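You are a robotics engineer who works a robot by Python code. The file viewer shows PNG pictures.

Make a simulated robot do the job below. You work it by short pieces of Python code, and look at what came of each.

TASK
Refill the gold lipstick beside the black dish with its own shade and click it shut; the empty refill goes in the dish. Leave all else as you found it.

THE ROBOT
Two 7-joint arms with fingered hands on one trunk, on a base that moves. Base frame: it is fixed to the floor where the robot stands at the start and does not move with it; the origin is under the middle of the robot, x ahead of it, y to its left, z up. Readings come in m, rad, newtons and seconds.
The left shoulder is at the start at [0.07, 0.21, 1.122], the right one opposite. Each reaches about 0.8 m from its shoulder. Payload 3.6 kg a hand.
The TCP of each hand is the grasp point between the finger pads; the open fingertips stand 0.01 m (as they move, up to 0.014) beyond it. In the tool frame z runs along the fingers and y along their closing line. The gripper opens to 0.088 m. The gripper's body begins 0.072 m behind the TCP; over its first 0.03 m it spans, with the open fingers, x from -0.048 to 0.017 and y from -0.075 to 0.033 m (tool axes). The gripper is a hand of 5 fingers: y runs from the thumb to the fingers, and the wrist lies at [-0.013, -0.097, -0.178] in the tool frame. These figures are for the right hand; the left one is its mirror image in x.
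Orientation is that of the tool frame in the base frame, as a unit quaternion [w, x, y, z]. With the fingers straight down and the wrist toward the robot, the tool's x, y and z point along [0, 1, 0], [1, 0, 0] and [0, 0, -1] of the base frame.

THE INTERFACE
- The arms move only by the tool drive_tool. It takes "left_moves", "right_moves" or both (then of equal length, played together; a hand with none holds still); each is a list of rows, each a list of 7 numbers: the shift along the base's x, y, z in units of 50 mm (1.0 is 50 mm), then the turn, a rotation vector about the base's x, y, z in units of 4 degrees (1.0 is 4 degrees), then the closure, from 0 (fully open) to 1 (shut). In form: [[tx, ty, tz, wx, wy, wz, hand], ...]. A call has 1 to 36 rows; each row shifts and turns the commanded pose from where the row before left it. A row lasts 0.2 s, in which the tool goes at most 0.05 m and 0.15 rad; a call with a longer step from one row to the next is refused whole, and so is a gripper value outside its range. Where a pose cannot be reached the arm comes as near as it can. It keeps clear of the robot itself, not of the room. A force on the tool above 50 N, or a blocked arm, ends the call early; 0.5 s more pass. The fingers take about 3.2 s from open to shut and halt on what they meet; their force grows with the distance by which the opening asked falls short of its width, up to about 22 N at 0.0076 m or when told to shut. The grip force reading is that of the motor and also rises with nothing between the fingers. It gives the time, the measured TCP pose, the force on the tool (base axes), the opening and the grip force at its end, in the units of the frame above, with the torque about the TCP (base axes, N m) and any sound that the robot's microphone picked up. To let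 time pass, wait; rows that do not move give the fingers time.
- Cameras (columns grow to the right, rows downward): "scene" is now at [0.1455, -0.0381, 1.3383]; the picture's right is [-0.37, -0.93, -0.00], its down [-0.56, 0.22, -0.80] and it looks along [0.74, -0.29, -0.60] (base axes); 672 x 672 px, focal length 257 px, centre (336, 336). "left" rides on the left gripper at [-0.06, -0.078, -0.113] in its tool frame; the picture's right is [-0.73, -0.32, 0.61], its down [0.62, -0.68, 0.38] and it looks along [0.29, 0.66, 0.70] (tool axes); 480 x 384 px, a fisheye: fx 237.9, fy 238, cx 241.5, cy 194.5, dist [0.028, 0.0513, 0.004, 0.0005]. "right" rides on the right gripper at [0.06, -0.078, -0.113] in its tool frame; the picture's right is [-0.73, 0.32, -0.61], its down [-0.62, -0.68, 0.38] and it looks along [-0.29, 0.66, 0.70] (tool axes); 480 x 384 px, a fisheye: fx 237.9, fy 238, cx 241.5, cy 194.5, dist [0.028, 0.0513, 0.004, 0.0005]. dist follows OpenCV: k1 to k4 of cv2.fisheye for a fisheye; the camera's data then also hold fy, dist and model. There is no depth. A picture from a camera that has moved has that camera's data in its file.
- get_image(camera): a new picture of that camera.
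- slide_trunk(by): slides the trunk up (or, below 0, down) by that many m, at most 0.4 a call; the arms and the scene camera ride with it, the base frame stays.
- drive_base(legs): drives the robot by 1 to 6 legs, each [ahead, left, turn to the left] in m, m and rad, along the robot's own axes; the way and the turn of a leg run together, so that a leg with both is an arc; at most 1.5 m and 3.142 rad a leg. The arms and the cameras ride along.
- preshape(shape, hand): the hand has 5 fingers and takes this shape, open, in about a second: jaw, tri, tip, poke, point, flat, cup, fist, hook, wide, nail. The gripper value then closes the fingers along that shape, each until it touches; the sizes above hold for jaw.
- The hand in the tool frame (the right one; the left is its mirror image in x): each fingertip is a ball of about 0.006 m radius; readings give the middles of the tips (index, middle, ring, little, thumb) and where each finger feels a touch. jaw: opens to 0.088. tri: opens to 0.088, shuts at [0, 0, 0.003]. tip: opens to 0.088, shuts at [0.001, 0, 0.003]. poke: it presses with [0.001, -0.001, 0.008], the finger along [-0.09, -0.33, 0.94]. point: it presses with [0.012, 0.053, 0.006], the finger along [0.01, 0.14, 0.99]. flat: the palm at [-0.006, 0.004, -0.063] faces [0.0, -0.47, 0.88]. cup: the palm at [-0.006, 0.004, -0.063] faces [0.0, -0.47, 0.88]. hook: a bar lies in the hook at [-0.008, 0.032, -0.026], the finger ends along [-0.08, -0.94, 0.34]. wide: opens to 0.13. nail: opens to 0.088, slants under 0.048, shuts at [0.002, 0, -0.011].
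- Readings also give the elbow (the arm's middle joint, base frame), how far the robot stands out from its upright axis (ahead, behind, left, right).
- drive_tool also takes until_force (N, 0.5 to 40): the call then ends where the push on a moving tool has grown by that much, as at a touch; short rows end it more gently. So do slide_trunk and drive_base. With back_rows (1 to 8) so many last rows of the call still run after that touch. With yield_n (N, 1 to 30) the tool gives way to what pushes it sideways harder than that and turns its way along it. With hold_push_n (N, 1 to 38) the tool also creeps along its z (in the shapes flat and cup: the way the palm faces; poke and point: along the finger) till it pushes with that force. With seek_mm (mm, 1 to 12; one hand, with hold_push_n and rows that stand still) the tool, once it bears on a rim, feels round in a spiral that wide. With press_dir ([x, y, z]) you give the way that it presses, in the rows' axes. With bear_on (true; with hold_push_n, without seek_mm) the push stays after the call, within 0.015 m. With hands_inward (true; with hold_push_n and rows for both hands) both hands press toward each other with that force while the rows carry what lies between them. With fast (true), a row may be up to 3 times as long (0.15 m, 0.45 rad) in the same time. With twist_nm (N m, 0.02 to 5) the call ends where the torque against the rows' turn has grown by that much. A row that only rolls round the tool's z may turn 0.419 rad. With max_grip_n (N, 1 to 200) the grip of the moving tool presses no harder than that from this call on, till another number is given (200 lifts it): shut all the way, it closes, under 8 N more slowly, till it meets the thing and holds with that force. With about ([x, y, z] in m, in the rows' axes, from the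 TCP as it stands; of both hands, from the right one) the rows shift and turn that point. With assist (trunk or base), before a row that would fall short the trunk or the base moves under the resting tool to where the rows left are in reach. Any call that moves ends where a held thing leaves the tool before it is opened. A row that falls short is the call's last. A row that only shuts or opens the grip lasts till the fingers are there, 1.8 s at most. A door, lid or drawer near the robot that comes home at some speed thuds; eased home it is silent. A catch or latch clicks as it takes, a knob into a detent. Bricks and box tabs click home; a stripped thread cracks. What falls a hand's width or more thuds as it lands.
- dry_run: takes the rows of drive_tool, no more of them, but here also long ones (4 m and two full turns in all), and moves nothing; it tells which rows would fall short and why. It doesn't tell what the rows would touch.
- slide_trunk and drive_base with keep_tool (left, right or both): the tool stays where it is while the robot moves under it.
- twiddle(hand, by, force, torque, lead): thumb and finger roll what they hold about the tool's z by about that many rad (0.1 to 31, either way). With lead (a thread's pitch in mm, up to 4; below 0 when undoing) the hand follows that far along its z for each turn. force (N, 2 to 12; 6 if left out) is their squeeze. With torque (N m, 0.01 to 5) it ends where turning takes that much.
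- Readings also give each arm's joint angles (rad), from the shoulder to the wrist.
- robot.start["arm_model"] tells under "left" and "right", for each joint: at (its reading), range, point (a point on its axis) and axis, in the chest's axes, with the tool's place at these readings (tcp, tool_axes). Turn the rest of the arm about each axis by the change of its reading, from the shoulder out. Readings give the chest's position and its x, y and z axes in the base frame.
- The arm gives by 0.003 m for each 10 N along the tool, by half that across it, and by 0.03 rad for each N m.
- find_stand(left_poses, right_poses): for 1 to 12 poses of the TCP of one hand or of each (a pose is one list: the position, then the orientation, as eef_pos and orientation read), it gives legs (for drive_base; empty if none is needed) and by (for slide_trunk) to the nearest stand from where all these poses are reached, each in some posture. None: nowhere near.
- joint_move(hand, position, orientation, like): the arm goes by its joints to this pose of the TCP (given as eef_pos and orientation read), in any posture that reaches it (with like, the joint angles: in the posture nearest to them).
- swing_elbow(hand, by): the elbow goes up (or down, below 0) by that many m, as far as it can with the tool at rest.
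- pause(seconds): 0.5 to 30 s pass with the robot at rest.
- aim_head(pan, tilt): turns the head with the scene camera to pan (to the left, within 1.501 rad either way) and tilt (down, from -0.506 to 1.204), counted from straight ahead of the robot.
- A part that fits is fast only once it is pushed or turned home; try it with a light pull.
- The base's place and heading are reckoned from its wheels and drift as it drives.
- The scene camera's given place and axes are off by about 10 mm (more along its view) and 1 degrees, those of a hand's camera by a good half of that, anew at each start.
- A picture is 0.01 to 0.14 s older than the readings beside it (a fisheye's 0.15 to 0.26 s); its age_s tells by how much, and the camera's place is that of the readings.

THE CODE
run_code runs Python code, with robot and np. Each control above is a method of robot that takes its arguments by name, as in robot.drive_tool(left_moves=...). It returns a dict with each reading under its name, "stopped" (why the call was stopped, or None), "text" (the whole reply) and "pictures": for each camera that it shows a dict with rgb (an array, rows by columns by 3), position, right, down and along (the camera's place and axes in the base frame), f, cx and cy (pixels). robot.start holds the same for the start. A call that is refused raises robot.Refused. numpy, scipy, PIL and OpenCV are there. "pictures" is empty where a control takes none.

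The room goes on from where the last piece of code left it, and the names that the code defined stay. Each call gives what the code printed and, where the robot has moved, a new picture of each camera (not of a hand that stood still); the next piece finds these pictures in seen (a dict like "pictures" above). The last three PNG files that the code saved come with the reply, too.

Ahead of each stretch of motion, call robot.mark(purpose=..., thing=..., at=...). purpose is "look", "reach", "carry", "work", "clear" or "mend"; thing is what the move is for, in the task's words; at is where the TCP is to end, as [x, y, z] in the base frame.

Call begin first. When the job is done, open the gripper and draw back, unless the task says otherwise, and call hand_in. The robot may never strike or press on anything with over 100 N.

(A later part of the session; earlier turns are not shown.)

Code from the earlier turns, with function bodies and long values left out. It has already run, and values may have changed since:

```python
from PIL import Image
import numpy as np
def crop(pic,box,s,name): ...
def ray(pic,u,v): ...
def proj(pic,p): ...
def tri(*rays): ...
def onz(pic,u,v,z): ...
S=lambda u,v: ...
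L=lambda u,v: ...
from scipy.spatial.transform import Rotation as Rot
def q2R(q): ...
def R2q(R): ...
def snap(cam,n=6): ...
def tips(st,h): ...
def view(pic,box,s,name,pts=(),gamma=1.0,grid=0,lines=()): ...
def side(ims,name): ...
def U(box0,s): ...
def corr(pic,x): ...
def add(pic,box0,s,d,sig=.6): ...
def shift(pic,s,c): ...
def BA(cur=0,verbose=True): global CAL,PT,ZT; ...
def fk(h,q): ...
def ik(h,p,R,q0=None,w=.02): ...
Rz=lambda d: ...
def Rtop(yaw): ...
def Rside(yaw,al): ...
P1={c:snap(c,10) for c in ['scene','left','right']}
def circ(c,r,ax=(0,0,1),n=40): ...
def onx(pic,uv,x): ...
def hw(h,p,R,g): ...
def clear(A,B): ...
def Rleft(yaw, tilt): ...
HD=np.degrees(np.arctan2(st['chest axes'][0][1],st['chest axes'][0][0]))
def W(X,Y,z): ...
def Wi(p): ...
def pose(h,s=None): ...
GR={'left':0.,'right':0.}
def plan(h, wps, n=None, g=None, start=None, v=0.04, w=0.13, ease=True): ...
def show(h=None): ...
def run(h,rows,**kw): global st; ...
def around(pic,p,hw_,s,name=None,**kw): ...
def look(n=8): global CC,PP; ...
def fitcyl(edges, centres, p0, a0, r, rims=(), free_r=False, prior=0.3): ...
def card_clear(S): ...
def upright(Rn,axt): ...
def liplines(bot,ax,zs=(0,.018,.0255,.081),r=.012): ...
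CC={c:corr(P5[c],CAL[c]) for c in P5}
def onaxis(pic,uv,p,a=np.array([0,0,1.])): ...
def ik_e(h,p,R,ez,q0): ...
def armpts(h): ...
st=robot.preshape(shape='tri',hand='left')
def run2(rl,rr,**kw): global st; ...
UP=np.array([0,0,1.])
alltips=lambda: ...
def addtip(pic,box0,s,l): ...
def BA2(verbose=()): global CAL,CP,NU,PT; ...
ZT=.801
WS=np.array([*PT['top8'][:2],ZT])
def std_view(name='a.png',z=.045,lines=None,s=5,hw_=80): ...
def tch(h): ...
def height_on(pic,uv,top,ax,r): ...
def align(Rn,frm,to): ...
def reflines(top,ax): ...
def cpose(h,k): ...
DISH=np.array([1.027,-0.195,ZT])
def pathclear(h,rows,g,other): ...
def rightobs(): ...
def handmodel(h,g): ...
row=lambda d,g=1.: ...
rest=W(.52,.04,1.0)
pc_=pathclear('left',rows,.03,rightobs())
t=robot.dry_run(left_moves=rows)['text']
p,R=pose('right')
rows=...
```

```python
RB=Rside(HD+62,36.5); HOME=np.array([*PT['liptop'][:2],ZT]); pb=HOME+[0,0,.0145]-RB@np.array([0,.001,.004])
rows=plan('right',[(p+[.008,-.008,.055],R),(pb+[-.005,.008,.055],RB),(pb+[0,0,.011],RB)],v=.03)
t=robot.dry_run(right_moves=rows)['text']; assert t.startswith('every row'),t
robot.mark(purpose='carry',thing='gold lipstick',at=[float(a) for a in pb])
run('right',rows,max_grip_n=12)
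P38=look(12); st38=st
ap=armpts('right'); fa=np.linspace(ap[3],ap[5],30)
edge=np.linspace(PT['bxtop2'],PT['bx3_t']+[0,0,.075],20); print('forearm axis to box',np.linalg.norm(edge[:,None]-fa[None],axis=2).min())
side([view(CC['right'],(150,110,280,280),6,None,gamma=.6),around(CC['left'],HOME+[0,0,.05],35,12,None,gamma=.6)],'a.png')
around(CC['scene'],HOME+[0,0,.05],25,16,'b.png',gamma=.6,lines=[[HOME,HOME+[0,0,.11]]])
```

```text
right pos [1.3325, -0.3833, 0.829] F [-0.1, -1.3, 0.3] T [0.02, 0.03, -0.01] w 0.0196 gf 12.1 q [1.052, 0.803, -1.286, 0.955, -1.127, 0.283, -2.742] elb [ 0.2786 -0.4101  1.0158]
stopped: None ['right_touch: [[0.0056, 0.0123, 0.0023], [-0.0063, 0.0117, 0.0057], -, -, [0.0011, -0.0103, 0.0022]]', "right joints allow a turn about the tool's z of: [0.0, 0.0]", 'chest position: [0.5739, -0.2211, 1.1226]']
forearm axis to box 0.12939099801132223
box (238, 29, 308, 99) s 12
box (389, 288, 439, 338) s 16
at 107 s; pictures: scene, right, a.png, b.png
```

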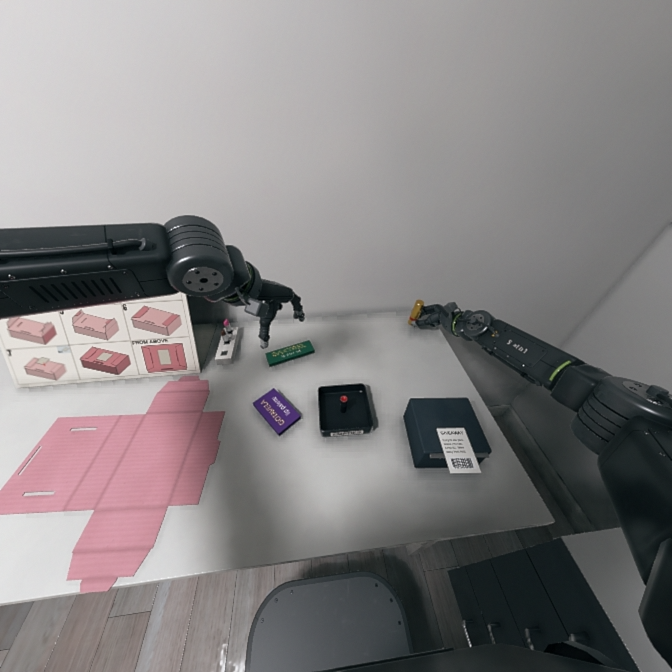

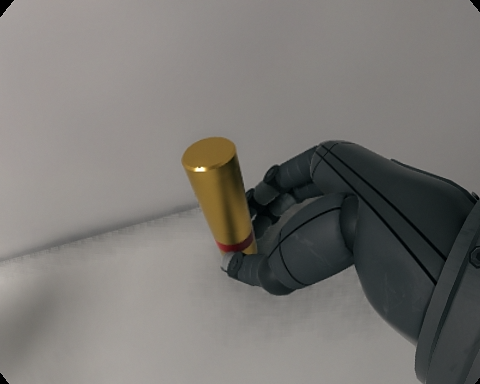

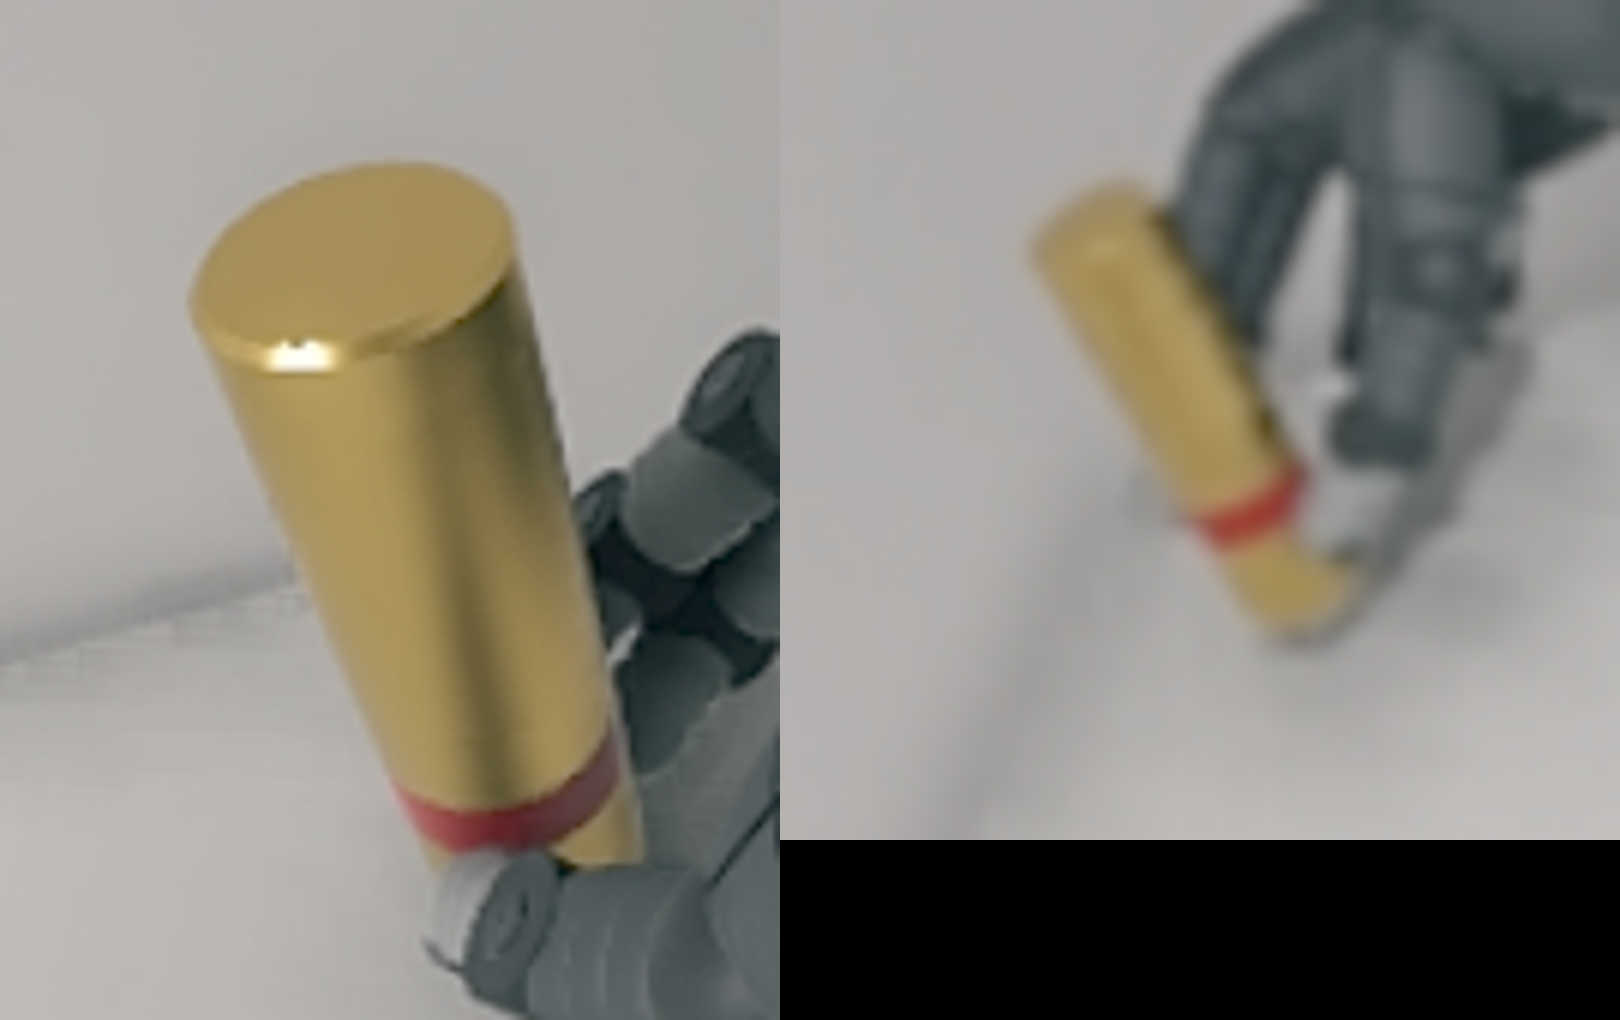

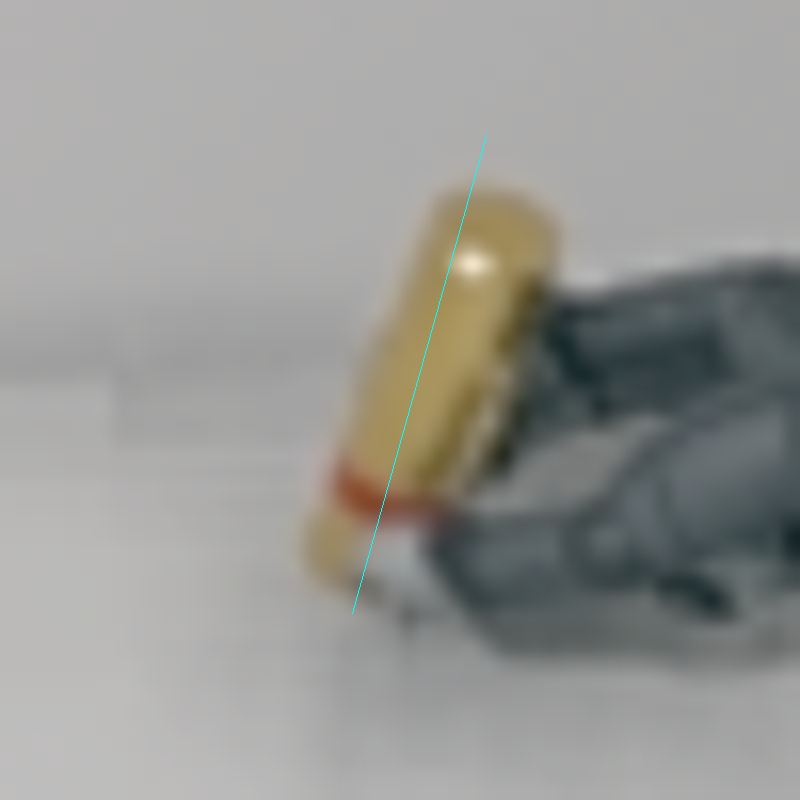

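```python
R_,L_,S_=CC['right'],CC['left'],CC['scene']; fr=U((150,110),6); fl=lambda u,v:U((238,29),12)(u-780,v); fs=U((389,288),16)
top,ax,rr=fitcyl([(R_,fr(210,360)),(R_,fr(300,575)),(R_,fr(385,775)),(R_,fr(428,868)),(R_,fr(523,270)),(R_,fr(570,490)),(R_,fr(618,730)),(R_,fr(640,835)),(L_,fl(1045,290)),(L_,fl(1130,430)),(L_,fl(1240,605)),(L_,fl(1180,230)),(L_,fl(1295,445))],
  [(R_,fr(353,260),0),(L_,fl(1090,222),0),(S_,fs(495,226),0)],HOME+[0,0,.09],UP,.012,rims=[(R_,fr(490,810),-.054,None),(L_,fl(1255,505),-.054,None)],free_r=True)
p,R=pose('right'); b0=top-ax*.08; print(b0)
assert ax[2]>np.cos(np.radians(10))
Rc_=Rot.from_rotvec(np.cross(ax,UP)).as_matrix(); b1=HOME+[0,0,.005]
rows=plan('right',[(b1+Rc_@(p-b0),Rc_@R)],n=3,ease=False)+[row([0,0,-.00125])]*9
t=robot.dry_run(right_moves=rows)['text']; assert t.startswith('every row'),t
run('right',rows,until_force=2.5)
P39=look(12); st39=st
ls=liplines(HOME,UP,(0,.026,.08))
side([view(CC['right'],(150,110,280,280),6,None,gamma=.6,lines=ls),around(CC['left'],HOME+[0,0,.04],35,12,None,gamma=.6,lines=ls)],'a.png')
```

```text
p [ 1.3322 -0.3835  0.8938] axis [-0.062 -0.078  0.995] tilt 5.7 r 0.0119 sd [0.0006 0.0002 0.0004 0.0036 0.0093 0.0001] 
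 res [ 0.2 -0.1  0.2 -0.1 -0.2  0.1 -0.1  0.   0.1  0.2 -0.3  0.1 -0.3 -0.3
 -0.1  0.4  0.6  0.   0.1 -0.  -0.1]
[ 1.3371 -0.3772  0.8142]
right pos [1.3313, -0.3833, 0.8152] F [0.2, -0.3, 0.5] T [0.0, -0.03, -0.01] w 0.019 gf 12.0 q [1.138, 0.791, -1.438, 0.935, -1.234, 0.302, -2.58] elb [ 0.2827 -0.4098  1.0267]
stopped: stopped in row 10 (right hand): the force on the tool changed by as much as was asked; the commanded pose now lies on the row's line, as far along as the tool got ['right_touch: [[0.0055, 0.0118, 0.0032], [-0.0048, 0.0124, 0.0058], -, -, [0.0007, -0.0104, 0.0028]]', "right joints allow a turn about the tool's z of: [0.0, 0.0]", 'chest position: [0.5738, -0.2211, 1.1225]', "stopped in row 10 (right hand): the force on the tool changed by as much as was asked; the commanded pose now lies on the row's line, as far along as the tool got"]
box (240, 32, 310, 102) s 12
at 109 s; pictures: scene, right, a.png
```

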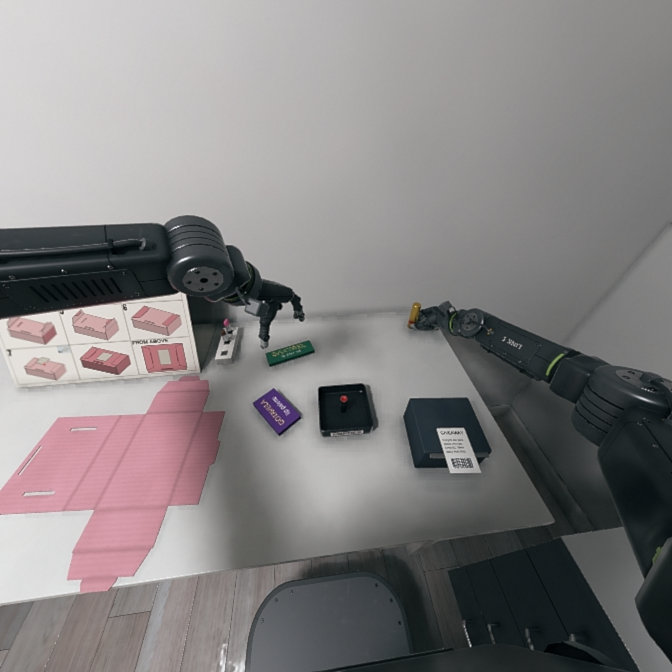

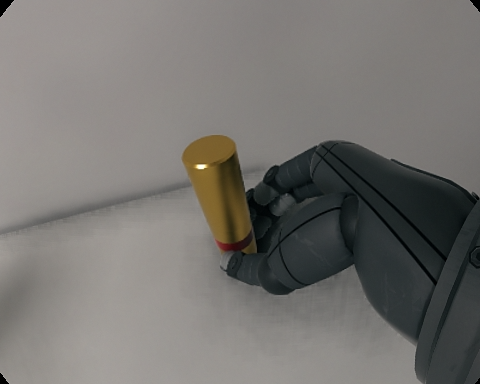

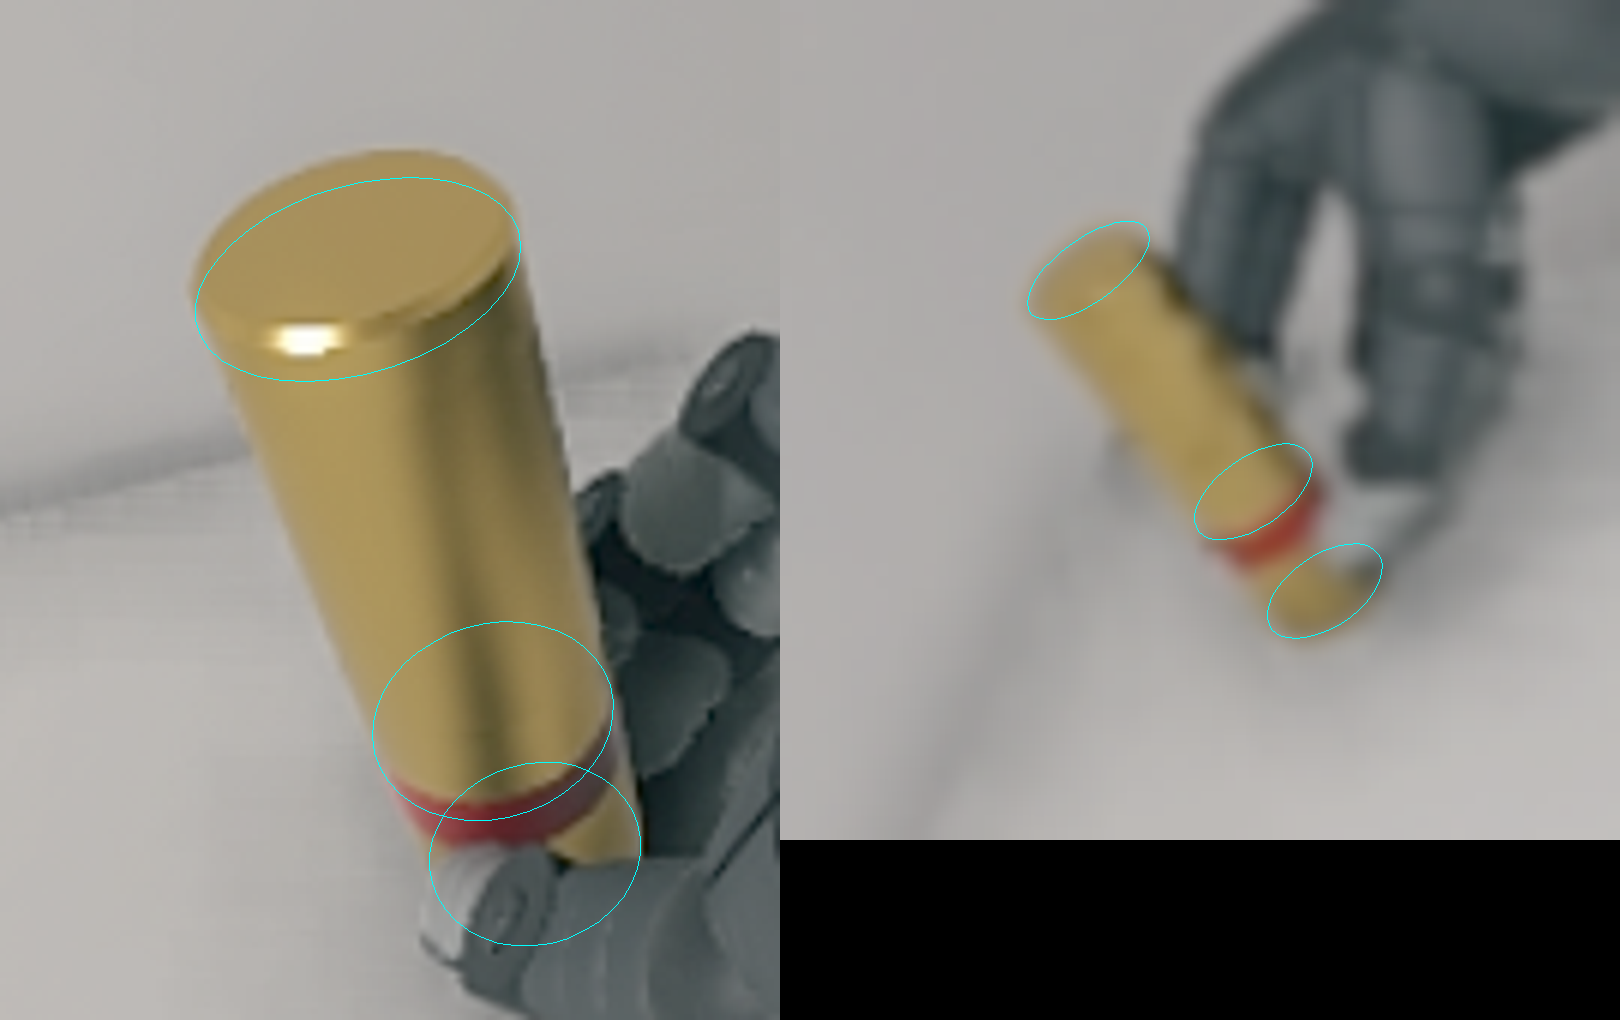

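```python
p,R=pose('right'); rest=W(.60,-.37,.99)
robot.mark(purpose='clear',thing='gold lipstick',at=[float(a) for a in rest])
rows=[row([0,0,0],g) for g in(.84,.77,.68,.56,.45)]
GR['right']=.45
rows+=plan('right',[(p-R[:,2]*.055,R,.3),(rest,Rside(HD+58,48),0.)],v=.03)
t=robot.dry_run(right_moves=rows)['text']; assert t.startswith('every row'),t
run('right',rows)
P40=look(12)
a=view(P1['scene'],(150,280,510,490),3.5,None,gamma=.8); b=view(P40['scene'],(150,280,510,490),3.5,None,gamma=.8)
o=Image.new('RGB',(a.width,a.height*2)); o.paste(a,(0,0)); o.paste(b,(0,a.height)); o.save('a.png')
side([around(CC['right'],HOME+[0,0,.04],40,9,None,gamma=.7),around(CC['left'],DISH,60,6,None,gamma=.6)],'b.png')
```

```text
right pos [1.2341, -0.4605, 0.9914] F [0.3, 0.7, -0.1] T [-0.04, -0.01, -0.01] w 0.0856 gf 0.1 q [1.536, 1.347, -1.55, 1.71, -1.85, 0.649, -1.826] elb [ 0.1645 -0.5019  1.1204]
stopped: None ["right joints allow a turn about the tool's z of: [1.745, -0.349]", 'chest position: [0.5722, -0.2202, 1.1241]']
box (145, 200, 225, 280) s 9
box (344, 141, 464, 261) s 6
at 114 s; pictures: scene, right, a.png, b.png
```

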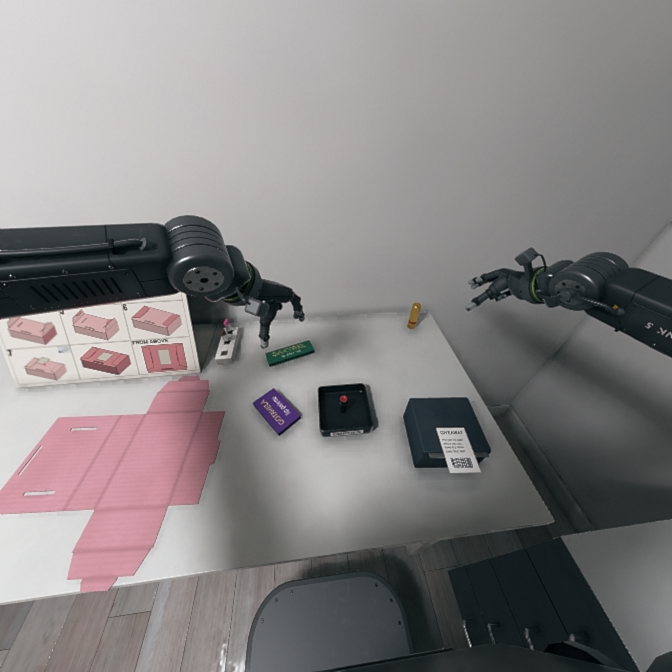

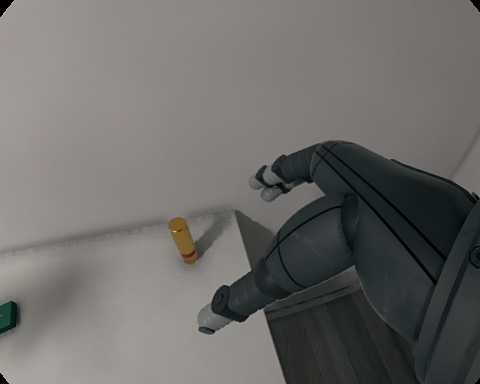

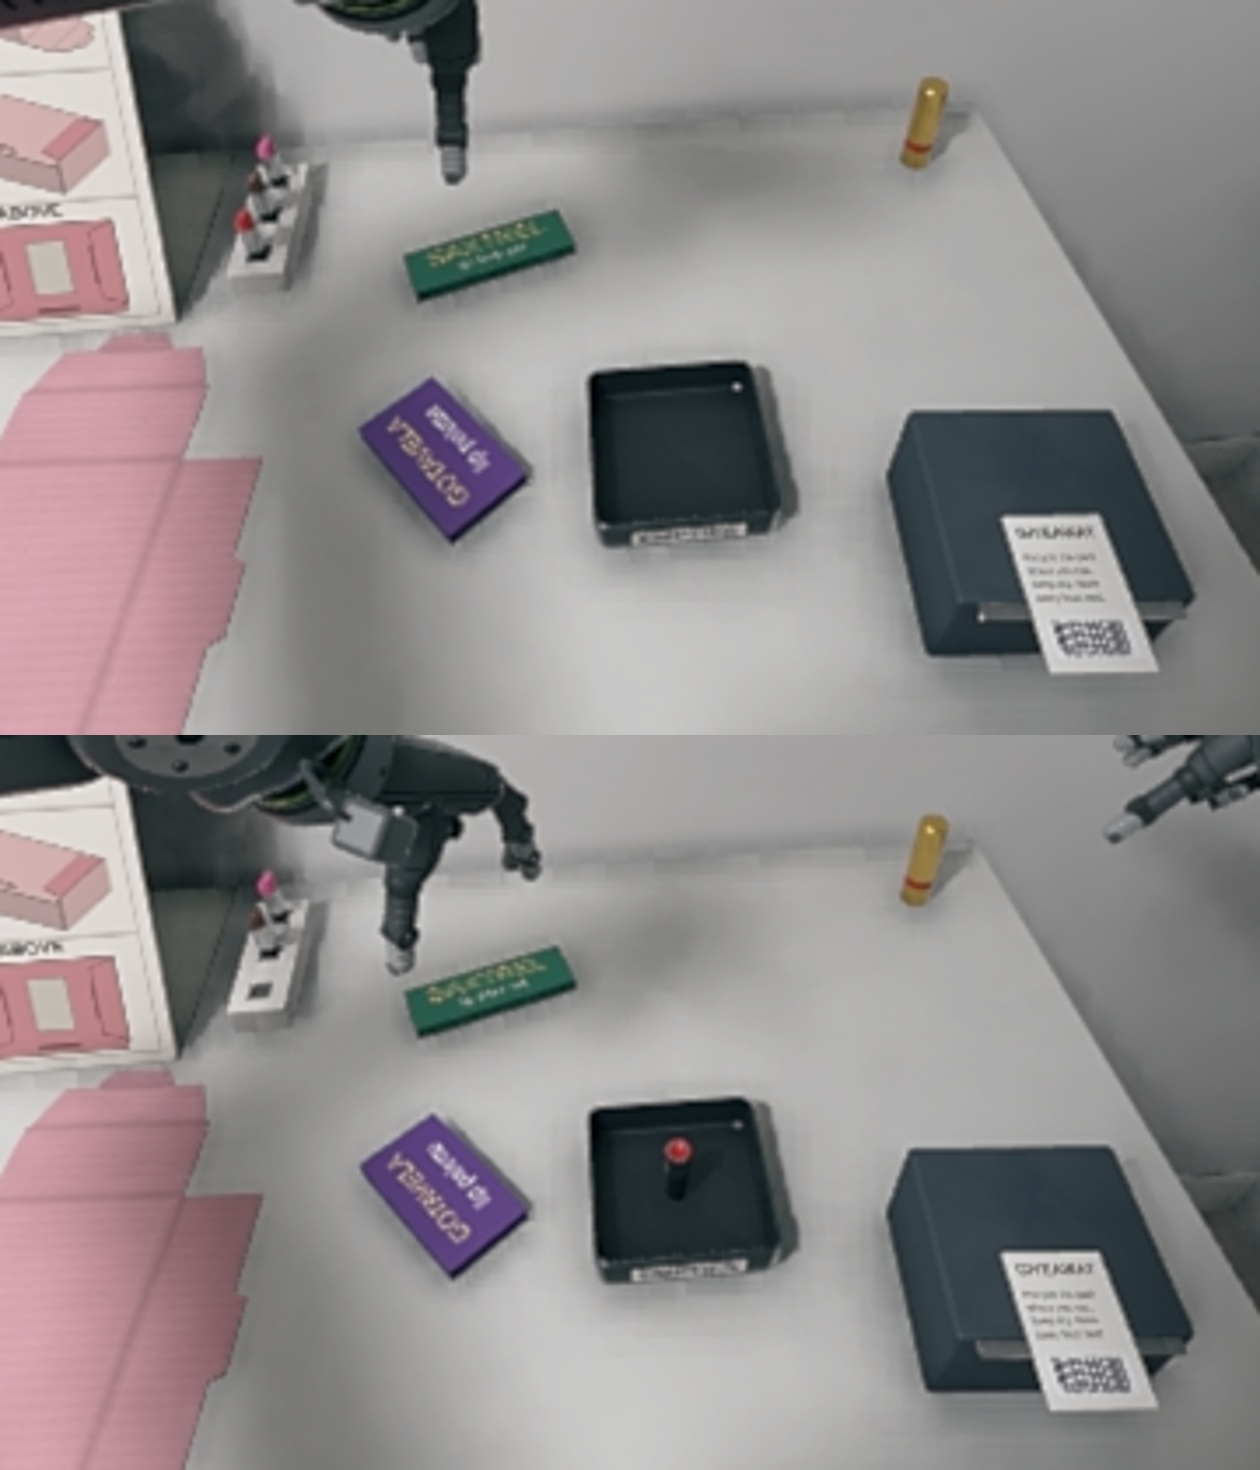

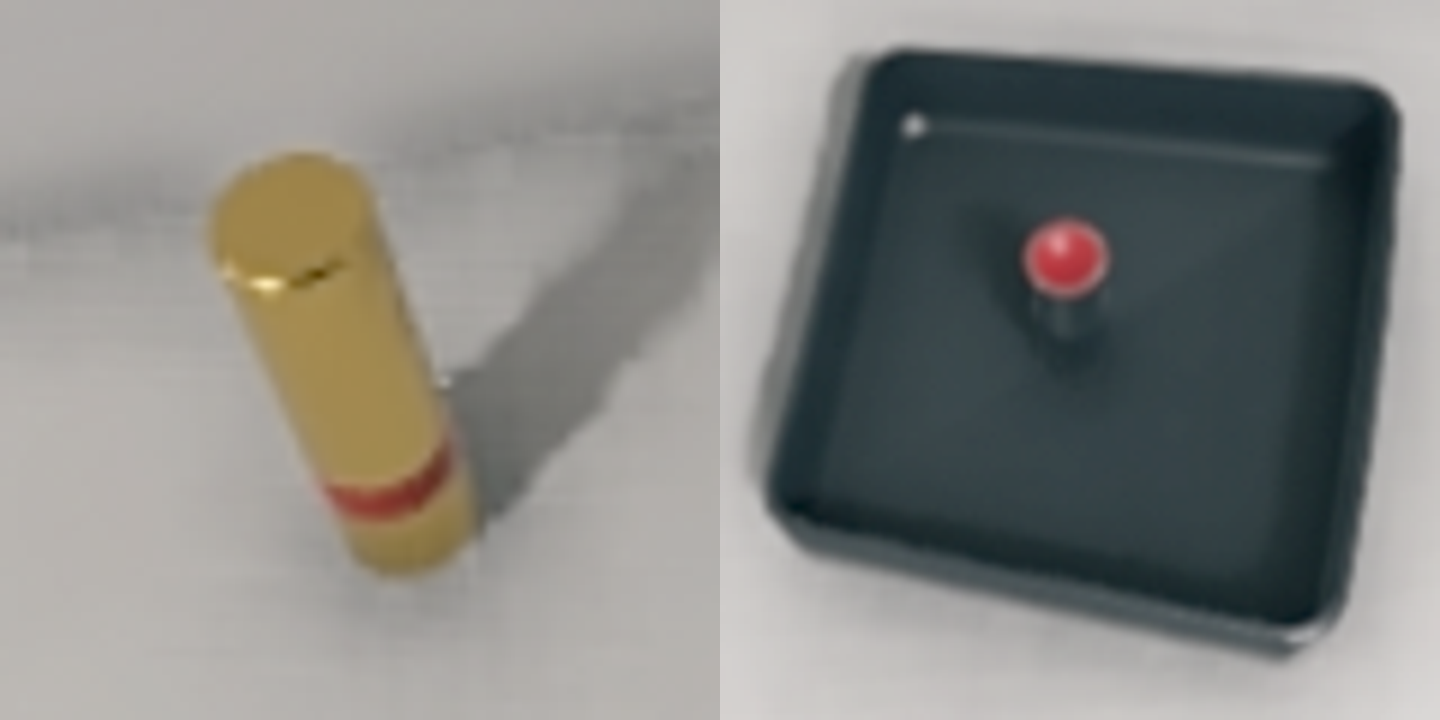

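Request:
hand_in()

```text
Handed in.
```

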